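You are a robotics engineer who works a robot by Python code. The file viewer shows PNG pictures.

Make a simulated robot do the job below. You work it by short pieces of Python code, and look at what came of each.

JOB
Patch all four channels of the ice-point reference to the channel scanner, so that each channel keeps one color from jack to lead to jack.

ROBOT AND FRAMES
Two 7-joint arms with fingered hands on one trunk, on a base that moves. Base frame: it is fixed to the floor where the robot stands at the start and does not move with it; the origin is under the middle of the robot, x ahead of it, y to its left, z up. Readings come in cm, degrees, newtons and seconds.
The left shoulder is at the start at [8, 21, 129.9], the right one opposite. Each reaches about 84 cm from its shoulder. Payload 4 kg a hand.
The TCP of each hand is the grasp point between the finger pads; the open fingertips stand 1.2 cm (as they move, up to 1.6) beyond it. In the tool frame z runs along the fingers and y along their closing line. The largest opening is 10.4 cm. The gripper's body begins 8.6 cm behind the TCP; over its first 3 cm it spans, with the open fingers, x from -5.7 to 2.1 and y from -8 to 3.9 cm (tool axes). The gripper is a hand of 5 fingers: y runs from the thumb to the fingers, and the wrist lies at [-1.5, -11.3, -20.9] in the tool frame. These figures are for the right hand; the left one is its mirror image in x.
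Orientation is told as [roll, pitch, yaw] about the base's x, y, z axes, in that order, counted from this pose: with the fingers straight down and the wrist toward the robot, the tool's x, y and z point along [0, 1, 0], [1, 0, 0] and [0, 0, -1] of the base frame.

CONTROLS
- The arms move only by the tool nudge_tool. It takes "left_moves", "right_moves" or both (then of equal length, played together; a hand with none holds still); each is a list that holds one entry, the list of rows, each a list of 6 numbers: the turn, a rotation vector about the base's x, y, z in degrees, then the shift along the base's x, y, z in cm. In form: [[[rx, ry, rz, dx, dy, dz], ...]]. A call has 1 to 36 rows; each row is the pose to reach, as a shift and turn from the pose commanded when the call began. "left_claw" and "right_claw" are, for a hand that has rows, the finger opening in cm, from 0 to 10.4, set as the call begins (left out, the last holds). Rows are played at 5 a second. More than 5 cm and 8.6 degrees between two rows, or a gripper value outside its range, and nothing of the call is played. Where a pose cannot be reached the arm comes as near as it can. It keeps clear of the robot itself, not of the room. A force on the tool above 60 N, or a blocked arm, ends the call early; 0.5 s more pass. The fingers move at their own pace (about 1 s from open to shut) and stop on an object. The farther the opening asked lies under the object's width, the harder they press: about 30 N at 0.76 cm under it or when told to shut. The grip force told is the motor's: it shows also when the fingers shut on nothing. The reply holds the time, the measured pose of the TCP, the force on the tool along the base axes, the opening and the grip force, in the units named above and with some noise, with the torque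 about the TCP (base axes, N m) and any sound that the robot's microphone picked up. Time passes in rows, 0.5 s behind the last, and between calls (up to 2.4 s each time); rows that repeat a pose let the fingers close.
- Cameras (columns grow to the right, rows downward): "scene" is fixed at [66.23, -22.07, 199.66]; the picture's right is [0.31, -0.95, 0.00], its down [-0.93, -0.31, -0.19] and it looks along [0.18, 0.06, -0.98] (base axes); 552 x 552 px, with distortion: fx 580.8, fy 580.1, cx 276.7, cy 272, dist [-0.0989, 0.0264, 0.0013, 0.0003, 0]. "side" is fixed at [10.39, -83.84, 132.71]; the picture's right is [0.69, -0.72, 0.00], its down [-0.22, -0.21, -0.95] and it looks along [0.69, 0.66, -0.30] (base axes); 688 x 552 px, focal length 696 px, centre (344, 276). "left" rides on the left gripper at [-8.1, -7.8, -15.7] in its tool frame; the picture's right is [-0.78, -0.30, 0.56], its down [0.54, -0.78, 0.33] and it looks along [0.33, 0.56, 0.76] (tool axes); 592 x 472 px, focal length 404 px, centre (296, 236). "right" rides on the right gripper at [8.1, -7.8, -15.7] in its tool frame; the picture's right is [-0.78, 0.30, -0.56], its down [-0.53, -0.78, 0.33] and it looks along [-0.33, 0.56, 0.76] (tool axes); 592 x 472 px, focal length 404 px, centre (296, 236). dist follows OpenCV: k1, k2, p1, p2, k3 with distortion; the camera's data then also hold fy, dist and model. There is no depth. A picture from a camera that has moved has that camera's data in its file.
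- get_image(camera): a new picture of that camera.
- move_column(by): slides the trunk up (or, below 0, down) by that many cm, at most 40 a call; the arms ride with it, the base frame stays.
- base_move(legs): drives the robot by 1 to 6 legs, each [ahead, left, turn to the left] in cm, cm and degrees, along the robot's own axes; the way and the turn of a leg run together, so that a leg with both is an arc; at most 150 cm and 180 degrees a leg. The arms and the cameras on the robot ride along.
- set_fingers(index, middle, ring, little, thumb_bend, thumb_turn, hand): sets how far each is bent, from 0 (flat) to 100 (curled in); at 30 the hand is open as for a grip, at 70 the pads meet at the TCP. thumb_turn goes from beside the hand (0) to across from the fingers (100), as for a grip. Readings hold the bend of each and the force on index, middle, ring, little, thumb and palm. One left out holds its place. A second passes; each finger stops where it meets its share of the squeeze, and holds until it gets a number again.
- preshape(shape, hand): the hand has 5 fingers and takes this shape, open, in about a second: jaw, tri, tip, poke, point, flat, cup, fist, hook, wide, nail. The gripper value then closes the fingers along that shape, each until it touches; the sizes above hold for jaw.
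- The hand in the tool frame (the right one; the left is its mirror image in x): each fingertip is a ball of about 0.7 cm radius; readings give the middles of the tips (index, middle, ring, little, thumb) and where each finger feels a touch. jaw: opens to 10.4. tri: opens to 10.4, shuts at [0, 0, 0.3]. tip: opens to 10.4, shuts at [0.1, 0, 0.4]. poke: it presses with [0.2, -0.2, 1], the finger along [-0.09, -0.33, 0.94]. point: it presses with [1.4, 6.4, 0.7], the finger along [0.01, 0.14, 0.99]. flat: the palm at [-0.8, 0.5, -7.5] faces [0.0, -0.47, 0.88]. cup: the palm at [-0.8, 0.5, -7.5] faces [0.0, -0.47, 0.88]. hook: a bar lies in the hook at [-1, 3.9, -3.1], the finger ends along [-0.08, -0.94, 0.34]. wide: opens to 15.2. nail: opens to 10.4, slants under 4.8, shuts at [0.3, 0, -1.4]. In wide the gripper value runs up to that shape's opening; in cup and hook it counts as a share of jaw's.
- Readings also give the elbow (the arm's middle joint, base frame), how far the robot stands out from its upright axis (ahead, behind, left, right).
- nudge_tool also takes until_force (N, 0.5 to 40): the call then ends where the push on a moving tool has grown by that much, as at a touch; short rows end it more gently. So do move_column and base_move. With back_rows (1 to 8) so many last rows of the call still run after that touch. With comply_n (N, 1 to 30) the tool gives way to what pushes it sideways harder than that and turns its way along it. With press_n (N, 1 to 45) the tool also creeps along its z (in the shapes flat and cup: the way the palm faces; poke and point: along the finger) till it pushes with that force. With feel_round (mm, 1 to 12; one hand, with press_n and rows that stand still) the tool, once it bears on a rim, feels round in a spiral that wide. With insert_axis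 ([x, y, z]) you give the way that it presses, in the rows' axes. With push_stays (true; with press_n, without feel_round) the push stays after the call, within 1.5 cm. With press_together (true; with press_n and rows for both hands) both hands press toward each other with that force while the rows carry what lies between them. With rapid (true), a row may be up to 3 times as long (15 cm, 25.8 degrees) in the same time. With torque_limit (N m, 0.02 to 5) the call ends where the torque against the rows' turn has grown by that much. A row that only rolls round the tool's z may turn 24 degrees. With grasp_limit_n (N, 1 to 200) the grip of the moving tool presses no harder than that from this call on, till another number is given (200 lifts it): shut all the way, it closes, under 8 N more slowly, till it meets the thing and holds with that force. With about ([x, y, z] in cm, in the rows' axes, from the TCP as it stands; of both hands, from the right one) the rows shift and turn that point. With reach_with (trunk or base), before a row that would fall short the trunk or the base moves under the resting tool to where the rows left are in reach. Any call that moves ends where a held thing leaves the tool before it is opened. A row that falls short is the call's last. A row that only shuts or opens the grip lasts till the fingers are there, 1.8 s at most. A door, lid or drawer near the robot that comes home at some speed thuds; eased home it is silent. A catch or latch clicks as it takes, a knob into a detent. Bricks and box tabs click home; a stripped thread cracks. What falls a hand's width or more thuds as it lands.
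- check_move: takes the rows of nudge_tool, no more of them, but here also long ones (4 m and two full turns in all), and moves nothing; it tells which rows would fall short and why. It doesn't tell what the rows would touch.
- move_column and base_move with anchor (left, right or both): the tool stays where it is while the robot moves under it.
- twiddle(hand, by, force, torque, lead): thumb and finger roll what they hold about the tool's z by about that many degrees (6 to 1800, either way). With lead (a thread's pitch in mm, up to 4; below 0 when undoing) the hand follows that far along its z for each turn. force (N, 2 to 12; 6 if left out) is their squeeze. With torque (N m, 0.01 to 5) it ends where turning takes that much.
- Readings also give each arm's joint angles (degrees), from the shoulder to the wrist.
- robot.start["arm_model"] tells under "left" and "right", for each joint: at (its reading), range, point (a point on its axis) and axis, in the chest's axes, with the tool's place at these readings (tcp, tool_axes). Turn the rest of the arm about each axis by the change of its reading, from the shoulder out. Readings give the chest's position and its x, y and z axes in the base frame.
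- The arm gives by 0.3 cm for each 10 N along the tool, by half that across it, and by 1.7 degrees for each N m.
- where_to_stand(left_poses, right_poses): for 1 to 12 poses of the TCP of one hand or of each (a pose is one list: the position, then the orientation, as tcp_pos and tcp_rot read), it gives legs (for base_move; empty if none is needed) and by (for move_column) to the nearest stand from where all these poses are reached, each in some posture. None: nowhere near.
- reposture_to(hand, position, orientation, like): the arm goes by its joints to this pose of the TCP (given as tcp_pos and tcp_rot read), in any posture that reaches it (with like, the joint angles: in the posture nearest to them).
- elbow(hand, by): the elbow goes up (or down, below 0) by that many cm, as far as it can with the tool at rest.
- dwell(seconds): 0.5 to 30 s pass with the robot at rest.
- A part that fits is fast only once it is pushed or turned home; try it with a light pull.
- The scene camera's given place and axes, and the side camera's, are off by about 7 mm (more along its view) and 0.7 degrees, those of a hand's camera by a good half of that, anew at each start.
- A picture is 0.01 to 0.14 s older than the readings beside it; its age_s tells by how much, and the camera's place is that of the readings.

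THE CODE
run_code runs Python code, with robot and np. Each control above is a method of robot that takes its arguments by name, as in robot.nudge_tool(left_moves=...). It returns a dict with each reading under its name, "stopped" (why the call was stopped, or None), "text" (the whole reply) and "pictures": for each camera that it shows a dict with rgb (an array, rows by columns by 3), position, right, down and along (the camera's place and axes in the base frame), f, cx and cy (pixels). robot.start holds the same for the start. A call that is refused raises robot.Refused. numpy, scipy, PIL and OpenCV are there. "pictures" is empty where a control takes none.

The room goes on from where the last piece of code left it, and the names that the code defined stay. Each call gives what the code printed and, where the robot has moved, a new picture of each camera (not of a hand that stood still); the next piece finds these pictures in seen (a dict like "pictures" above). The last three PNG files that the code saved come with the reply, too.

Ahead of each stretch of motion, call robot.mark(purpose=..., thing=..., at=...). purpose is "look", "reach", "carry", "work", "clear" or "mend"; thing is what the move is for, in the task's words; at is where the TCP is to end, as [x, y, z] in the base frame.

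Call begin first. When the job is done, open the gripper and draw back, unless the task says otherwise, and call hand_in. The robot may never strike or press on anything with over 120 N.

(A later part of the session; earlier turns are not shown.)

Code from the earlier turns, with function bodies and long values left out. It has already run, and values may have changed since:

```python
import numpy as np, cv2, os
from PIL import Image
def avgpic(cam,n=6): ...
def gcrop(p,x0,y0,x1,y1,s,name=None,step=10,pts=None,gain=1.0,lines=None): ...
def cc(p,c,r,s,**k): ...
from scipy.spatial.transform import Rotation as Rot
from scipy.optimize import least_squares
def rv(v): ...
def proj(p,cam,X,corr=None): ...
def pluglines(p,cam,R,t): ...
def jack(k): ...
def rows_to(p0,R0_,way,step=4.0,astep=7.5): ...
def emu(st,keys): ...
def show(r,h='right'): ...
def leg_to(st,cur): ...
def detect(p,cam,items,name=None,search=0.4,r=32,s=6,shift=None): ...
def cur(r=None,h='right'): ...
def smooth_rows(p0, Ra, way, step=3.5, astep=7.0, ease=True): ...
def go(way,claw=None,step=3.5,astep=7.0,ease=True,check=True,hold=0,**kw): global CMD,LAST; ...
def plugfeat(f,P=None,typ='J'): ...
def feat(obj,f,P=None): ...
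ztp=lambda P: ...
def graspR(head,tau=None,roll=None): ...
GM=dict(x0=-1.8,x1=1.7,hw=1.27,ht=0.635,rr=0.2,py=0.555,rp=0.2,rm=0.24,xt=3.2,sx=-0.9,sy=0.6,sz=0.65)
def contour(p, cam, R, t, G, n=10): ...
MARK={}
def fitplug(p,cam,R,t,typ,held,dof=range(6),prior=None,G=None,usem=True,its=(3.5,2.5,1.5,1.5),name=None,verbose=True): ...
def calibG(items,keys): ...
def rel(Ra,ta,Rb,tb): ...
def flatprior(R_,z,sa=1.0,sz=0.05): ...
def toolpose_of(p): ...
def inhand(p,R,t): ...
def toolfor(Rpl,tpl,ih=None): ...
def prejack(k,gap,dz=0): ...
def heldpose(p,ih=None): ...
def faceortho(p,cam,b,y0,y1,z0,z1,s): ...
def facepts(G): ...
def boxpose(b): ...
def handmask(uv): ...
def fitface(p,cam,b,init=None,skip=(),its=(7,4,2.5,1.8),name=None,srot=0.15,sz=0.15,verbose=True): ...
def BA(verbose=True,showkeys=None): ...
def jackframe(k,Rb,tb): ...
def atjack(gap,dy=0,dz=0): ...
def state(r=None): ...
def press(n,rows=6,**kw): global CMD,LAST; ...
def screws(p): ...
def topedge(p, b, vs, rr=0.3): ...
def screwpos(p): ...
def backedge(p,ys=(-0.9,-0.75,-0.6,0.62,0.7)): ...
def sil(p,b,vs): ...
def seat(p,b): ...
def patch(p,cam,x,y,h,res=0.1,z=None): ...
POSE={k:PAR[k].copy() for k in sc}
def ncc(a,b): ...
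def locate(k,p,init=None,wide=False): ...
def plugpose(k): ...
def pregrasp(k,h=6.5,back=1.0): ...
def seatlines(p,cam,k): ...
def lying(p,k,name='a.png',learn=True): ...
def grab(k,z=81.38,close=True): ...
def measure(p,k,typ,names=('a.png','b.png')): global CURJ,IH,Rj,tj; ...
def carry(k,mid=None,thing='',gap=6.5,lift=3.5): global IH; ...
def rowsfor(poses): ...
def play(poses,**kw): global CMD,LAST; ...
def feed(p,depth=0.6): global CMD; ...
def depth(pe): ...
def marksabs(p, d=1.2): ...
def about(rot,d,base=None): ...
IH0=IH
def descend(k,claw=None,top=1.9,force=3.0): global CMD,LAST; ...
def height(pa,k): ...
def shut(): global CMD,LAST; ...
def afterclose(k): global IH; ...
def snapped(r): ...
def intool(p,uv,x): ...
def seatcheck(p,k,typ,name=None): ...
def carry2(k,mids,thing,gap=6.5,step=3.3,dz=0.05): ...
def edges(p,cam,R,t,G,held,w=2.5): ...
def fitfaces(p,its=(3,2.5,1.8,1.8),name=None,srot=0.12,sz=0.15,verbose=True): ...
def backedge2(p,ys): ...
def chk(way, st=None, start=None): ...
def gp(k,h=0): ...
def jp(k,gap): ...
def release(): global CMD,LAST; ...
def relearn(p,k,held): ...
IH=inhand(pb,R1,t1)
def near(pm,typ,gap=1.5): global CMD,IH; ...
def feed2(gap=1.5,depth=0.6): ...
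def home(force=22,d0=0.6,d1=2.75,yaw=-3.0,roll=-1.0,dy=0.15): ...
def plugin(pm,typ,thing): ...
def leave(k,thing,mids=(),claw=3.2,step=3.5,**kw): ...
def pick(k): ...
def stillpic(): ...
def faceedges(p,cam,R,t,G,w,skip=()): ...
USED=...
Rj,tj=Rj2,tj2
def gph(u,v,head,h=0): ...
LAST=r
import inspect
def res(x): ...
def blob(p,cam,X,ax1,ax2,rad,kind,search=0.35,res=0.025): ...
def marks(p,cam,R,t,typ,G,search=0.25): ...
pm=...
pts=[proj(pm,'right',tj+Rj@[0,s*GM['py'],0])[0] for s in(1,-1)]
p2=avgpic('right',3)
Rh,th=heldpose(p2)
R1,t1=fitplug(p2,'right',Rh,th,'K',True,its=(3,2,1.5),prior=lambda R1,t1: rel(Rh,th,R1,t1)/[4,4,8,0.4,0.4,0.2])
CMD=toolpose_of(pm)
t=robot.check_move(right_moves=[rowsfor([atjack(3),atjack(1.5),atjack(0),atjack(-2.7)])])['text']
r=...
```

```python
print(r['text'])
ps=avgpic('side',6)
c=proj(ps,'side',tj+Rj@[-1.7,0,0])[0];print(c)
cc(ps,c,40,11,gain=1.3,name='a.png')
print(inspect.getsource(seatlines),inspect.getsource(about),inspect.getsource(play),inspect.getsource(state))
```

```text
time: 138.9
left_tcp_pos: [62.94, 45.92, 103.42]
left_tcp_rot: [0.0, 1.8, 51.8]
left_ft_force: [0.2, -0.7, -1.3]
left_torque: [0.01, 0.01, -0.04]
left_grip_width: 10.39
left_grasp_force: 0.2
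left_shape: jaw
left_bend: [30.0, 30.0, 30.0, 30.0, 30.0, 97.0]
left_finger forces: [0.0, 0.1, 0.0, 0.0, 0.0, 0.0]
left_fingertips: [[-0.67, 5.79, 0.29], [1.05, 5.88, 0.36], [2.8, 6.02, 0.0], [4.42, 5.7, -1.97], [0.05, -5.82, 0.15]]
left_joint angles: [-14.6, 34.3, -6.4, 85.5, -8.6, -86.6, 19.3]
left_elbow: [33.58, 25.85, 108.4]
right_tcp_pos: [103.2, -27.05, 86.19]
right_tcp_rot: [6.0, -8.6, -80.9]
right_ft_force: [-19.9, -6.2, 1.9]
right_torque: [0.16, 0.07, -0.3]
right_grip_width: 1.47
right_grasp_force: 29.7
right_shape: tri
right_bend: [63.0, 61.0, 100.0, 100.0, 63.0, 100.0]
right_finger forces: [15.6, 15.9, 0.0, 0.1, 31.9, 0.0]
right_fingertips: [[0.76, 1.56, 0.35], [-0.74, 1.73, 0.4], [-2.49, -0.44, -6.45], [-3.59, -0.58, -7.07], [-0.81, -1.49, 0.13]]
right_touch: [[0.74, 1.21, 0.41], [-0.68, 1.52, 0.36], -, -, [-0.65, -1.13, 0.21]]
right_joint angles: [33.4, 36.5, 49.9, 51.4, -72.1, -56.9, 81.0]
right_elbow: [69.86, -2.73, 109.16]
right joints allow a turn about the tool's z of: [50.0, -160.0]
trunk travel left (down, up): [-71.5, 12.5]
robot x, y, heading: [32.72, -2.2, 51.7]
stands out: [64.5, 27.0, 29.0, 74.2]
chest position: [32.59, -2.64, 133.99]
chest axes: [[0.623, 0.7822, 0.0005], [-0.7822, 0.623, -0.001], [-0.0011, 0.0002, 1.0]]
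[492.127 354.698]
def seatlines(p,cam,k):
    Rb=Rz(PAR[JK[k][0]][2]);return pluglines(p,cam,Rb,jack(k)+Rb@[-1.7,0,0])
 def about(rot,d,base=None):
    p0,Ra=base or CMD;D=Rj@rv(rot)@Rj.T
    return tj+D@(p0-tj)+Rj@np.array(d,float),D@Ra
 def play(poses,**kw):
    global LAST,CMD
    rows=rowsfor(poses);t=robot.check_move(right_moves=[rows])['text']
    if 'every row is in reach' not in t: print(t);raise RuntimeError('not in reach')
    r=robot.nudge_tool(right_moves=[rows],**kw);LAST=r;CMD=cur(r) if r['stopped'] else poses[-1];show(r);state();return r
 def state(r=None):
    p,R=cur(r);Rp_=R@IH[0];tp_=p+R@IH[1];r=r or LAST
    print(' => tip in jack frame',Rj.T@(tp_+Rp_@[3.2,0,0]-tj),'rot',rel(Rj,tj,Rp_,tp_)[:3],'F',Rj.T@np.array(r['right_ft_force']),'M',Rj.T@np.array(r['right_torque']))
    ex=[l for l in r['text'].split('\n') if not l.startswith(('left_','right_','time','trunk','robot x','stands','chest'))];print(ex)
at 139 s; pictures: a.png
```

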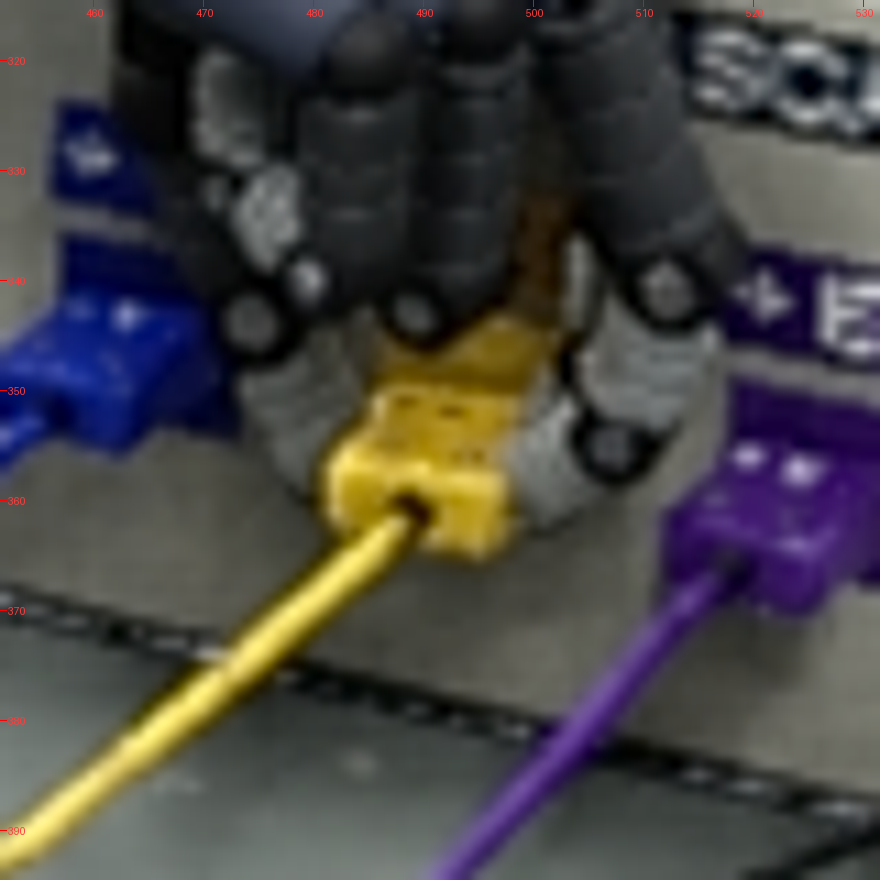

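```python
L=seatlines(ps,'side','sK')+seatlines(ps,'side','sE')+seatlines(ps,'side','sT')
cc(ps,c,50,9,gain=1.3,name='a.png',lines=L)
pe=avgpic('right',4)
ax=[proj(pe,'right',np.array([tj+Rj@[-1.7+x,y,0] for x in(-1.7,-4.)])) for y in(-0.28,0,0.28)]
ax+=[proj(pe,'right',np.array([tj+Rj@[x,y,0] for y in(-0.5,0.5)])) for x in(-3.46,-4.0,-4.5)]
gcrop(pe,300,300,360,360,14,'b.png',gain=1.8,lines=ax)
Rh,th=heldpose(pe);print(rel(Rj,tj,Rh,th))
pt,Rt=toolpose_of(pe);print('tips in jack frame',(np.array(LAST['right_fingertips'])[[0,1,4]]@Rt.T+pt-tj)@Rj)
print('touch',[(Rj.T@(Rt@np.array(x)+pt-tj)) for x in LAST['right_touch'] if x is not None and not isinstance(x,str) and len(x)==3])
```

```text
[-0.589  0.531 -3.93  -1.71  -0.078 -0.072]
tips in jack frame [[-1.292 -1.663  0.494]
 [-2.787 -1.777  0.312]
 [-2.701  1.447  0.096]]
touch [array([-1.286, -1.326,  0.381]), array([-2.719, -1.566,  0.327]), array([-2.555,  1.073,  0.087])]
at 139 s; pictures: a.png, b.png
```

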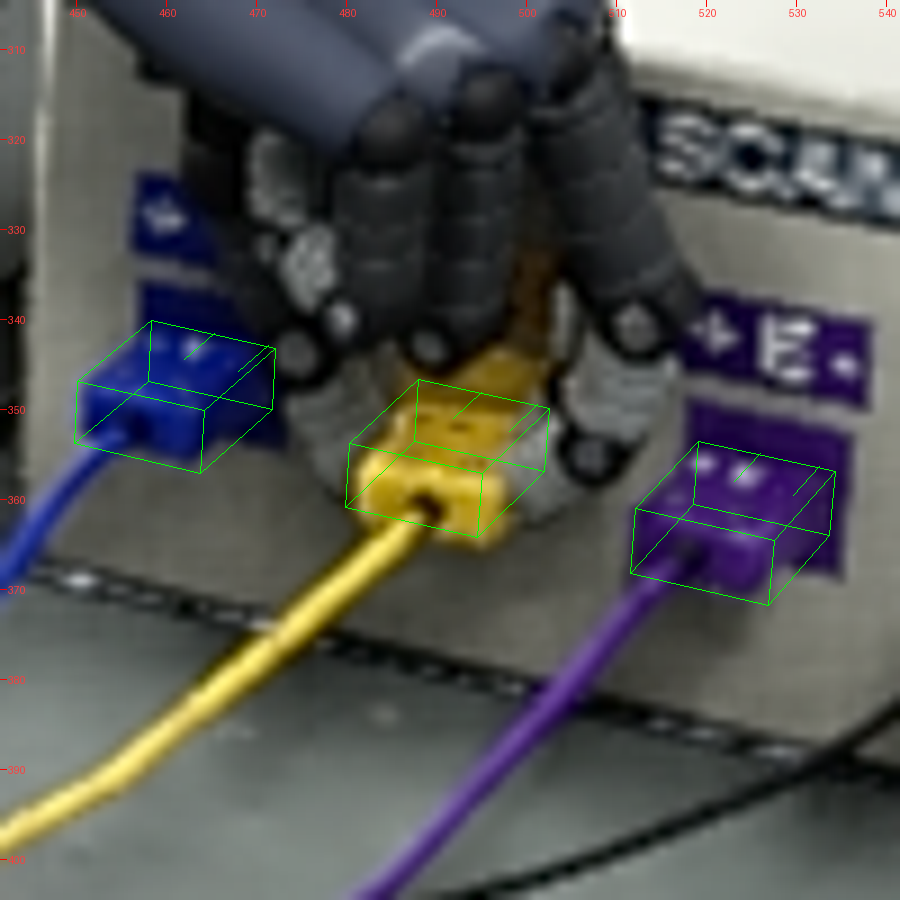

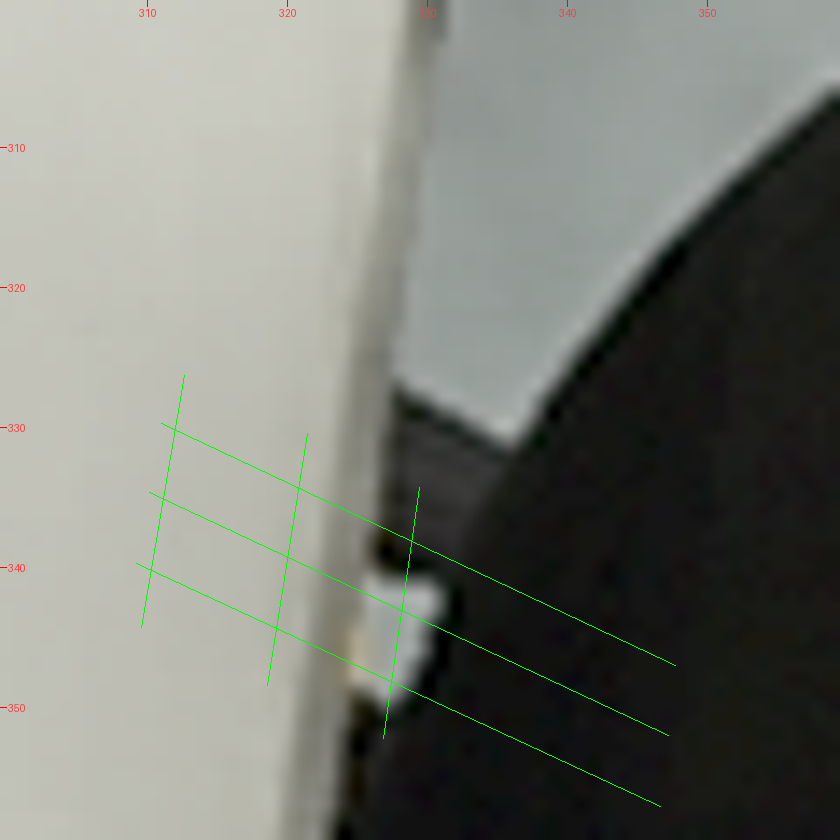

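```python
def cpx(a,b,x0=204,y0=251,s=900/118): return [a/s+x0-.5,b/s+y0-.5]
# tick calibration of c.png: x=210 at 64.5, x=320 at 828.5 ; y=260 at 61.5, y=370 at 873.5 (approx)
fx=lambda a:210+(a-64.5)*110/(828.5-64.5)
sc=(828.5-64.5)/110
print(sc)
fx=lambda a:210+(a-64.5)/ (76.3/10)
fy=lambda b:260+(b-34.5)/(76.3/10)
raw={'s-':(716,435),'s+':(680,607),'m':(530,330),'p':(468,539),'tip-':(122,245),'tip+':(73,403)}
U=np.array([[fx(a),fy(b)] for a,b in raw.values()]);print(U)
```

```text
6.945454545454545
[[295.387 312.49 ]
 [290.668 335.033]
 [271.009 298.729]
 [262.883 326.121]
 [217.536 287.588]
 [211.114 308.296]]
at 139 s; pictures: none, as the robot has not moved
```

```python
im=np.array(Image.open('c.png').convert('RGB')).astype(int);print(im.shape)
red=(im[...,0]>240)&(im[...,1]<30)&(im[...,2]<30)
print(np.where(red[1])[0],np.where(red[:,1])[0])
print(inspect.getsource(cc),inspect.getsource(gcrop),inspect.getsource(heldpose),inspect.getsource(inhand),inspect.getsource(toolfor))
```

```text
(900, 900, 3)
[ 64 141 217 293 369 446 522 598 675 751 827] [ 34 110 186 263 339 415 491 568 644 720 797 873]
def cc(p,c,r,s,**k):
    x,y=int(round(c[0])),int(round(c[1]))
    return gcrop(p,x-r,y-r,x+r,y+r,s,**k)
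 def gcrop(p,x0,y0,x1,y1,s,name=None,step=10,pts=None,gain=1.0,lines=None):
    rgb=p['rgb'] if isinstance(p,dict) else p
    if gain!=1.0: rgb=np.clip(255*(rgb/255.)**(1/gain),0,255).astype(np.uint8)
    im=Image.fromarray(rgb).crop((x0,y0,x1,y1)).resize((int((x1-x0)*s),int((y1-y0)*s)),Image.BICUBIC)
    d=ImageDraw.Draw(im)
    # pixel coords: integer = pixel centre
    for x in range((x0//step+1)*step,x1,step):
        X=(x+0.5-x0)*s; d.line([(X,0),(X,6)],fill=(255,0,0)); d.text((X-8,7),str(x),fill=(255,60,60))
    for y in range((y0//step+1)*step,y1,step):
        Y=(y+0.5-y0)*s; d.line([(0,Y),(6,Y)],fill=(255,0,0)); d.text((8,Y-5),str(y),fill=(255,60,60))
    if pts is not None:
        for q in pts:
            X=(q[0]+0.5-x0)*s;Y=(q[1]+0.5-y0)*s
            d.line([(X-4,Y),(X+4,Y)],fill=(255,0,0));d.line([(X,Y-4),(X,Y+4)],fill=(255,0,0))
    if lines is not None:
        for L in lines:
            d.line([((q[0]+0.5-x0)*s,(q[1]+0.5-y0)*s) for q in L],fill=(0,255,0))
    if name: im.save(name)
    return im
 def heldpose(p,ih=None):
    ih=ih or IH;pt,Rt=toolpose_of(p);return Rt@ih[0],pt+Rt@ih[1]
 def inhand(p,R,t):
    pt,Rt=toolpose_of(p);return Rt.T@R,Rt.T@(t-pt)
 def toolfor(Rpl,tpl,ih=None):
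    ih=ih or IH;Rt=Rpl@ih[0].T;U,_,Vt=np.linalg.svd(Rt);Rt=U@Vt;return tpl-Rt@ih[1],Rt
at 139 s; pictures: none, as the robot has not moved
```

```python
U2=U+[10,0]
X=np.array([[GM['sx'],-GM['sy'],GM['sz']],[GM['sx'],GM['sy'],GM['sz']],[*MARK['K']['m'],GM['ht']],[*MARK['K']['p'],GM['ht']],[3.22-0.24,-GM['py'],0],[3.22-0.2,GM['py'],0]])
IHbad=IH
IHm=(Rot.from_rotvec([0,0,0]).as_matrix(),None)
Rh0,th0=heldpose(pe,(IH0[0],np.array([0.39,-0.1,0.63])))
def res(x):
    R1=Rh0@rv(x[:3]);t1=th0+Rh0@x[3:]
    return np.r_[((proj(pe,'right',X@R1.T+t1)-U2)/np.array([.2,.2,.3,.3,.6,.6])[:,None]).ravel(),(x[0]-1.5)/2,(x[1]+1.3)/2,x[5]/0.04]
s=least_squares(res,np.zeros(6));print(s.x,s.fun.round(1))
R1=Rh0@rv(s.x[:3]);t1=th0+Rh0@s.x[3:];IHt=inhand(pe,R1,t1);print('IH',IHt[1])
print('unloaded plug in jack frame',rel(Rj,tj,R1,t1),'tip',Rj.T@(t1+R1@[3.2,0,0]-tj))
pa,Ra=toolfor(Rj,tj+Rj@[-1.7,0,0],IHt);pt,Rt=toolpose_of(pe)
print('aligned seat pose - now',Rj.T@(pa-pt),Rj.T@Rot.from_matrix(Ra@Rt.T).as_rotvec(degrees=True))
print('cmd - now',Rj.T@(CMD[0]-pt),Rj.T@Rot.from_matrix(CMD[1]@Rt.T).as_rotvec(degrees=True))
```

```text
[ 1.639 -1.565  1.159 -0.177  0.     0.005] [-0.4 -0.4  0.2  1.2 -0.5 -1.2 -0.2 -0.9  2.1  0.8 -0.2  0.8  0.1 -0.1  0.1]
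IH [ 0.217 -0.086  0.596]
unloaded plug in jack frame [-5.559  2.472  2.178 -1.715 -0.052 -0.047] tip [ 1.48   0.062 -0.191]
aligned seat pose - now [-0.01   0.008  0.034] [ 5.559 -2.472 -2.178]
cmd - now [1.247 0.364 0.098] [-0.425 -0.512  0.934]
at 139 s; pictures: none, as the robot has not moved
```

```python
IH=IHt
robot.mark(purpose='mend',thing='yellow lead, first plug: square it and push it home in the scanner K jack',at=[float(x) for x in pa])
base=(pa,Ra)
def tgt(d): return about([-0.3,0,-3.0],[d,0.15+0.24*d,0.05+0.05*d],base)
p0,R0_=CMD;p1,R1_=tgt(0.55);w=Rot.from_matrix(R1_@R0_.T).as_rotvec(degrees=True)
poses=[(p0+(p1-p0)*g,rv(w*f)@R0_) for f,g in((0.25,0.55),(0.65,0.9),(1,1))]+[tgt(d) for d in(0.72,0.9,1.08,1.26,1.44)]
print(np.array(rowsfor(poses)).round(2))
r=play(poses)
print('snap' in r['text'])
ps=avgpic('side',6);cc(ps,c,50,9,gain=1.3,name='a.png',lines=L)
pe=avgpic('right',3)
ax=[proj(pe,'right',np.array([tj+Rj@[-1.7+x,y,0] for x in(-1.7,-4.)])) for y in(-0.28,0,0.28)]
ax+=[proj(pe,'right',np.array([tj+Rj@[x,y,0] for y in(-0.5,0.5)])) for x in(-3.46,-4.0,-4.5)]
gcrop(pe,290,290,360,360,12,'b.png',gain=1.8,lines=ax)
pt,Rt=toolpose_of(pe);print('tips in jack frame',(np.array(LAST['right_fingertips'])[[0,1,4]]@Rt.T+pt-tj)@Rj)
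```

```text
[[ 1.5  -0.21 -1.52 -0.38 -0.06  0.01]
 [ 3.89 -0.54 -3.94 -0.63 -0.11  0.01]
 [ 5.98 -0.84 -6.06 -0.7  -0.12  0.01]
 [ 5.98 -0.84 -6.06 -0.54 -0.04  0.02]
 [ 5.98 -0.84 -6.06 -0.37  0.04  0.03]
 [ 5.98 -0.84 -6.06 -0.21  0.12  0.04]
 [ 5.98 -0.84 -6.06 -0.04  0.2   0.05]
 [ 5.98 -0.84 -6.06  0.13  0.28  0.06]]
t 141.0 stopped None
 tcp [103.72 -26.84  86.14] T [ -1.535 -27.296  86.14 ] rot [7.9, -3.4, -86.8] F [-12.6, -7.9, 1.5] M [-0.08, -0.03, -0.13]
 grip 1.48 30.1 ff [15.4, 16.8, 0.1, 0.0, 29.1, 0.0] bend [63.0, 61.0, 100.0, 100.0, 63.0, 100.0]
 tips [[0.81, 1.63, 0.42], [-0.61, 1.72, 0.4], [-2.49, -0.44, -6.45], [-3.59, -0.58, -7.07], [-0.81, -1.49, 0.13]]
 q [35.3, 39.9, 51.5, 49.3, -70.1, -59.4, 82.8] elbow [70.96, -3.01, 110.08]
 base [32.72, -2.21, 51.7] chest [32.76, -2.48, 134.03] [0.623, 0.7822, -0.0001] left [63.13, 45.95, 103.42]
 => tip in jack frame [ 2.029 -0.103 -0.001] rot [-0.574  0.376 -3.499] F [-13.996  -5.027   1.504] M [-0.085 -0.012 -0.13 ]
["right joints allow a turn about the tool's z of: [40.0, -160.0]", 'heard: snap']
True
tips in jack frame [[-0.688 -1.685  0.39 ]
 [-2.096 -1.562  0.221]
 [-1.822  1.653  0.273]]
at 141 s; pictures: scene, right, side, a.png, b.png
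```

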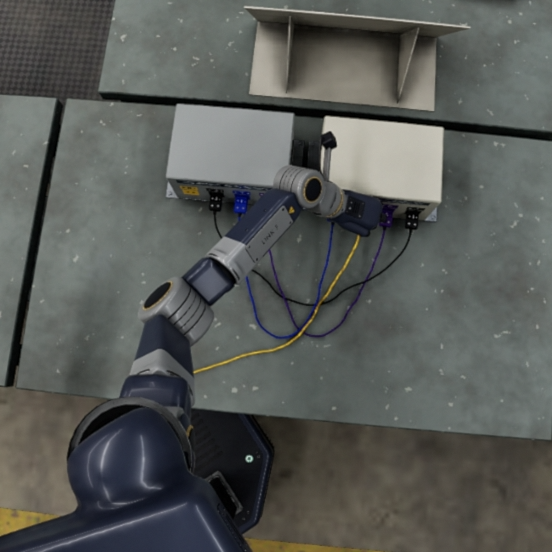

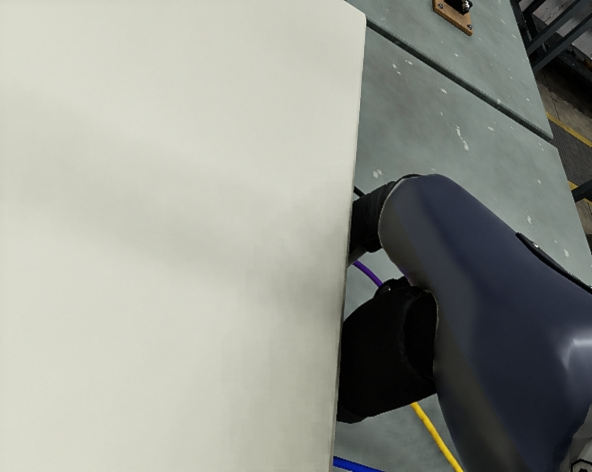

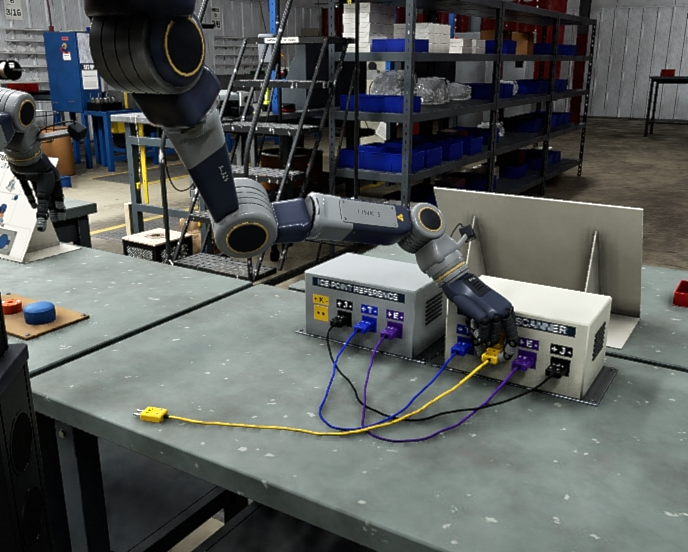

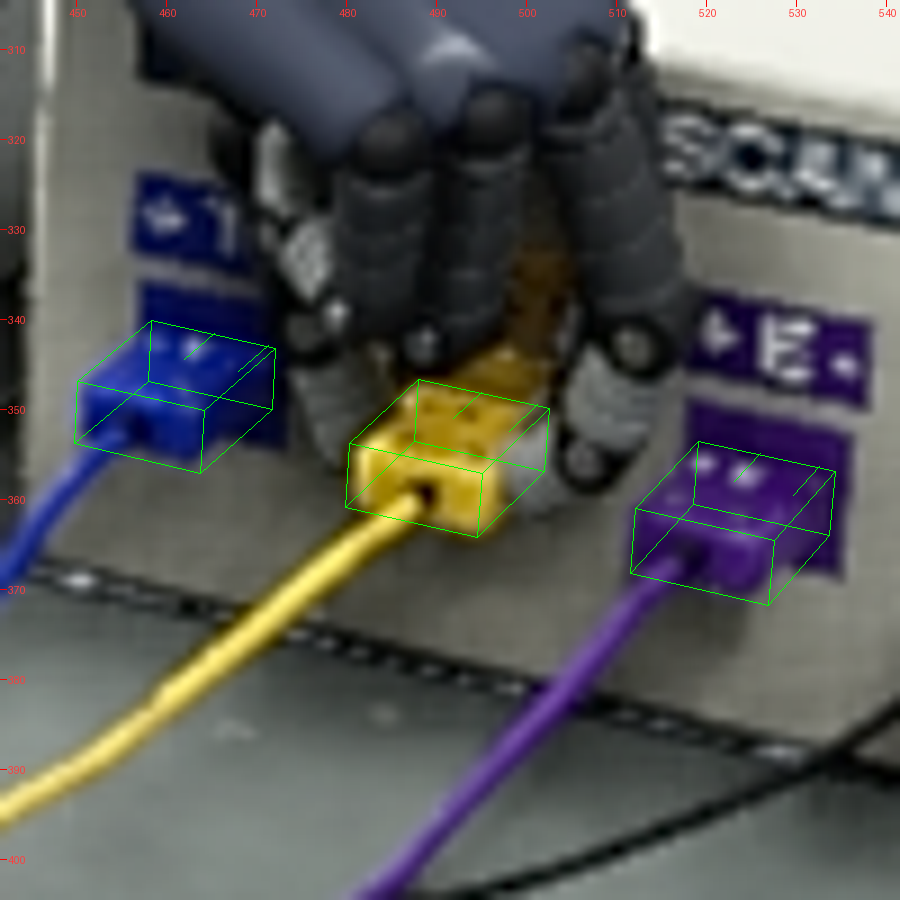

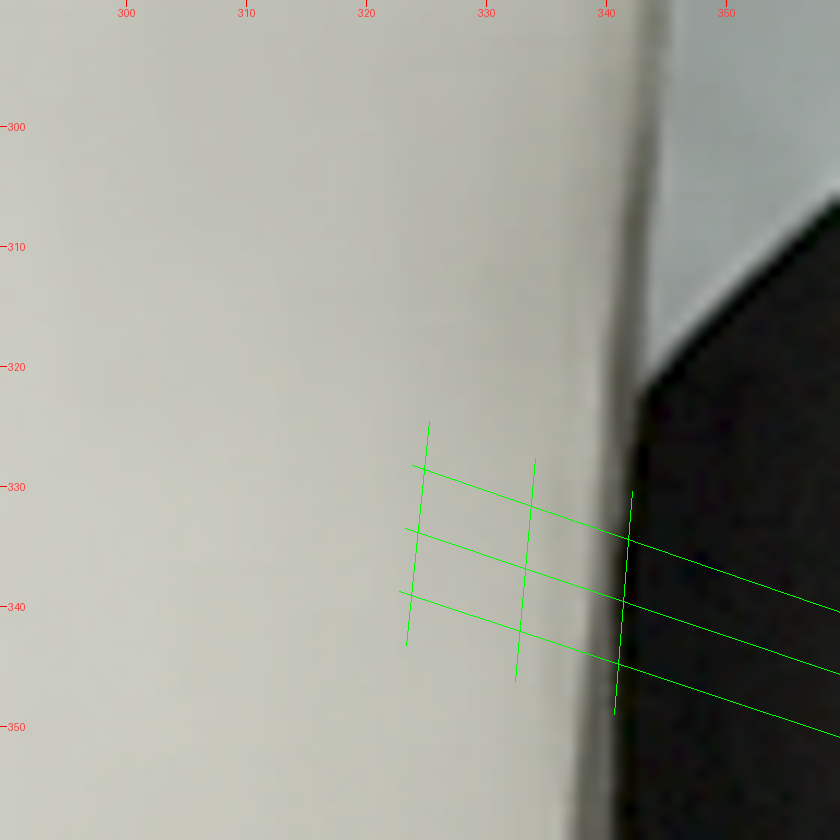

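```python
USED.add('sK')
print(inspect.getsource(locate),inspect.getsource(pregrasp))
Rp,tp=plugpose('K2');c2=proj(ps,'side',tp)[0]
cc(ps,c2,36,12,gain=1.2,name='a.png',lines=pluglines(ps,'side',Rp,tp))
psc=avgpic('scene',2);cc(psc,proj(psc,'scene',tp)[0],50,9,name='b.png',lines=pluglines(psc,'scene',Rp,tp))
```

```text
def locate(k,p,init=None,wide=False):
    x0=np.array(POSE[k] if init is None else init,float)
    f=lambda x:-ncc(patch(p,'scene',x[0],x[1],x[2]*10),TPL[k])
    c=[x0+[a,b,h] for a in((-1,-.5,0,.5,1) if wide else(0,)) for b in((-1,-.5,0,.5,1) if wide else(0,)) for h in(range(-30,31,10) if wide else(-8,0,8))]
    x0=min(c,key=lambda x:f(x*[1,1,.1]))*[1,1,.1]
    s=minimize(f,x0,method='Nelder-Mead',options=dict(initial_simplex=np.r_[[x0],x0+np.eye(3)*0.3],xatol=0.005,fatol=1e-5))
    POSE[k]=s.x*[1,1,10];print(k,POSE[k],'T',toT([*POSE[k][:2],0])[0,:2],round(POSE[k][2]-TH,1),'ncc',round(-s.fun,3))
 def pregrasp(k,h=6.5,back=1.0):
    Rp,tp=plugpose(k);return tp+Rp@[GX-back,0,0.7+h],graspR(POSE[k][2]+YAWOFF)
at 141 s; pictures: a.png, b.png
```

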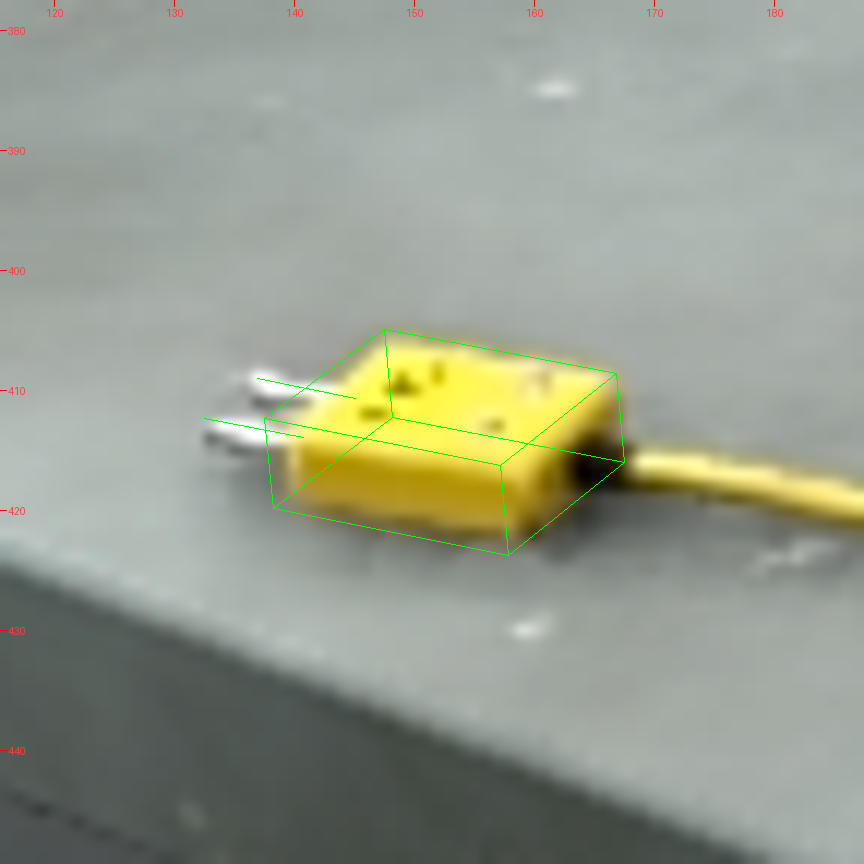

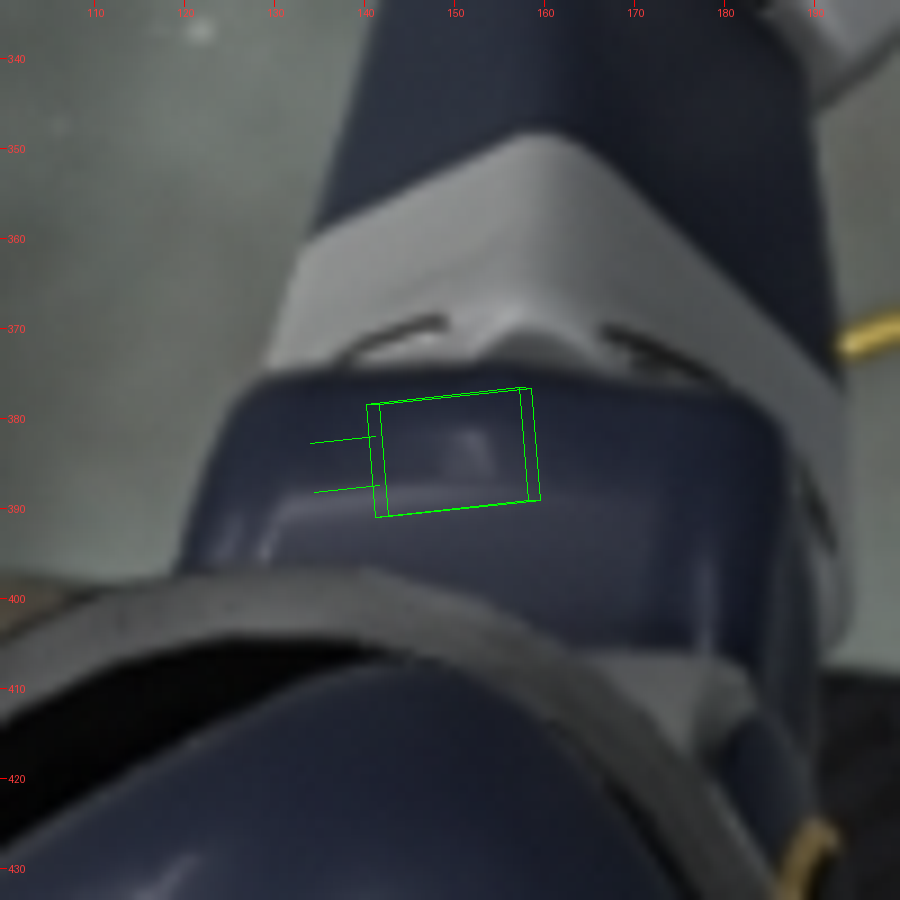

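```python
POSE['K2']=np.array([57.65,3.6,117.0])
def robustfit(p,R,t,typ,held,starts,its=(3,2,1.5),**kw):
    best=None;name=kw.pop('name',None)
    for s_ in starts:
        Rs=R@rv([0,0,s_[0]]);ts=t+R@[s_[1],s_[2],0]
        try: R1,t1=fitplug(p,'right',Rs,ts,typ,held,its=its,verbose=False,**kw)
        except Exception as e: continue
        mk=marks(p,'right',R1,t1,typ,GM,0.25);E,C=edges(p,'right',R1,t1,GM,held,1.5)
        sc_=sum(12*np.exp(-(np.linalg.norm(m[3][:2])/0.04)**2) for m in mk)+sum(np.exp(-(((e[1]-proj(p,'right',R1@C[e[0]][0]+t1)[0])@e[2])/0.7)**2) for e in E)
        if best is None or sc_>best[0]: best=(sc_,R1,t1)
    print('  score',round(best[0],1))
    R1,t1=fitplug(p,'right',best[1],best[2],typ,held,its=(1.5,),name=name,**kw)
    return R1,t1,best[0]
r=leave('K2','yellow lead, second plug',mids=[(0.1,-9.5,-24.5,92),(0.5,-24,-8,94),(0.9,-37,7.5,89.5)],h=4.2)
pg=avgpic('right',2);CMD=toolpose_of(pg)
Rp,tp=plugpose('K2')
R1,t1,sc_=robustfit(pg,Rp,tp,'K',False,[(a,b,c_) for a in(-4,0,4) for b in(-0.3,0,0.3) for c_ in(-0.3,0,0.3)],dof=[2,3,4],name='a.png')
print(rel(Rp,tp,R1,t1))
```

```text
unloaded F [-6.081 -4.403  0.1  ] T [ -1.637 -27.11   86.08 ]
rows 19 err [0.029 0.057 0.306] [0.144 0.399 0.31 ]
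t 145.9 stopped None
 tcp [58.36  2.32 85.83] T [-39.568  10.93   85.83 ] rot [7.3, -1.7, 25.3] F [0.6, -0.3, 0.1] M [-0.02, -0.01, 0.01]
 grip 2.97 0.1 ff [0.0, 0.0, 0.0, 0.0, 0.1, 0.0] bend [57.0, 57.0, 95.0, 96.0, 59.0, 100.0]
 tips [[0.85, 2.33, 0.35], [-0.76, 2.29, 0.39], [-2.46, -0.65, -5.58], [-3.63, -0.81, -6.16], [-0.01, -2.35, 0.29]]
 q [-4.1, -58.0, -13.6, 115.7, -55.9, -32.7, 77.8] elbow [39.7, -31.63, 119.88]
 base [32.73, -2.2, 51.7] chest [32.83, -2.44, 134.01] [0.6228, 0.7823, -0.0011] left [63.13, 45.92, 103.34]
  score 103.1
  fit n 91 4 rms 0.82 sd [0.185 0.004 0.004] marks [-0.5  0.4 -0.5  0.7  0.  -0.2 -0.2 -0.6]
[ 0.     0.     2.161 -0.314 -0.107  0.   ]
at 146 s; pictures: scene, right, side, a.png
```

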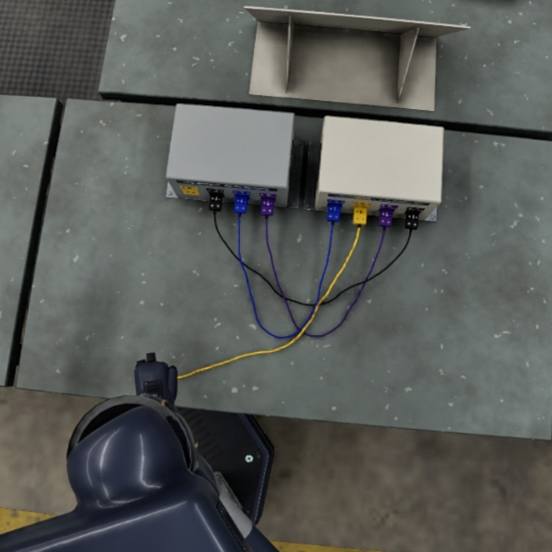

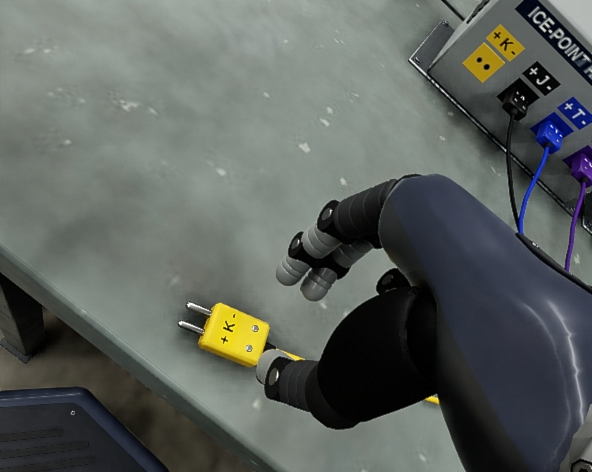

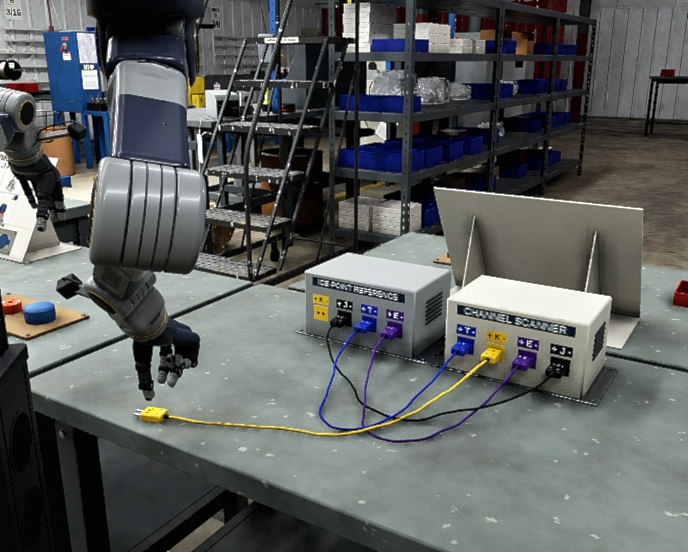

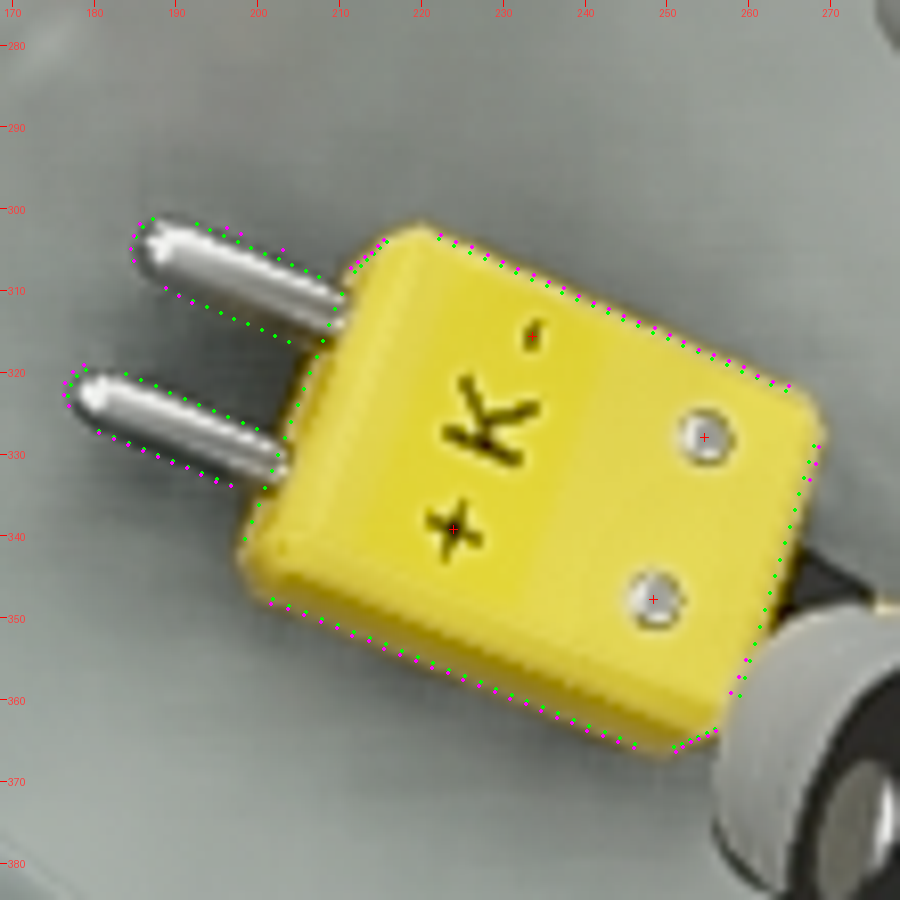

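```python
POSE['K2']=np.array([t1[0],t1[1],np.degrees(np.arctan2(R1[1,0],R1[0,0]))]);print(POSE['K2'])
robot.mark(purpose='reach',thing='yellow lead, second plug',at=[float(x) for x in gp('K2')[0]])
ok=pick('K2');print(ok)
```

```text
[ 57.888   3.369 119.161]
t 148.8 stopped stopped in row 12 (right hand): the force on the tool changed by as much as was asked; the commanded pose now lies on the row's line, as far along as the tool got
 tcp [58.07  2.84 81.27] T [-39.739  11.501  81.27 ] rot [7.2, -1.8, 27.0] F [-1.0, -0.5, 1.4] M [-0.02, 0.0, 0.0]
 grip 3.75 0.1 ff [0.0, 0.1, 0.1, 0.1, 0.9, 0.1] bend [55.0, 55.0, 95.0, 96.0, 55.0, 100.0]
 tips [[0.9, 2.59, 0.47], [-0.92, 2.64, 0.42], [-2.46, -0.65, -5.58], [-3.63, -0.81, -6.16], [0.01, -2.77, 0.32]]
 q [-2.3, -52.9, -12.9, 105.8, -60.4, -28.0, 82.3] elbow [39.69, -29.88, 117.46]
 base [32.73, -2.2, 51.7] chest [32.92, -2.43, 134.07] [0.6228, 0.7823, -0.0012] left [63.14, 45.93, 103.34]
  fit n 94 4 rms 0.65 sd [0.296 0.345 0.211 0.014 0.018 0.039] marks [ 1.8  2.1  2.   0.8 -1.   0.1  0.1 -1. ]
tcp in plug frame [-0.715 -0.155  0.456] yaw -1.8219696145241109 
 tips [[0.14114673044585355, -2.7885386112239194, 0.19193385460089424], [-1.672196427652661, -2.7790578613799926, 0.02131420186046164], [-0.5666052181932374, 2.5989060259187706, 0.040938032422333764]]
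t 150.1 stopped None
 tcp [58.05  2.81 81.24] T [-39.765  11.476  81.24 ] rot [7.2, -1.9, 27.0] F [-0.1, -0.1, -0.4] M [-0.03, 0.01, -0.01]
 grip 1.68 30.0 ff [15.4, 14.1, 0.1, 0.1, 29.2, 0.0] bend [63.0, 63.0, 97.0, 98.0, 62.0, 100.0]
 tips [[0.72, 1.47, 0.45], [-0.9, 1.63, 0.37], [-2.49, -0.7, -5.88], [-3.54, -0.86, -6.45], [0.03, -1.82, 0.26]]
 q [-2.2, -52.9, -12.9, 105.7, -60.7, -27.9, 82.5] elbow [39.69, -29.88, 117.46]
 base [32.73, -2.2, 51.7] chest [32.92, -2.43, 134.06] [0.6228, 0.7823, -0.0012] left [63.12, 45.91, 103.35]
  fit n 38 4 rms 0.64 sd [0.581 0.504 0.239 0.021 0.025 0.05 ] marks [ 0.1  1.1  0.2  0.   0.1  0.2 -0.3 -2.1]
[ 0.178 -0.757  2.396  0.122  0.301  0.103] IH [ 0.59  -0.208  0.614]
True
at 150 s; pictures: scene, right, side, a.png, c.png
```

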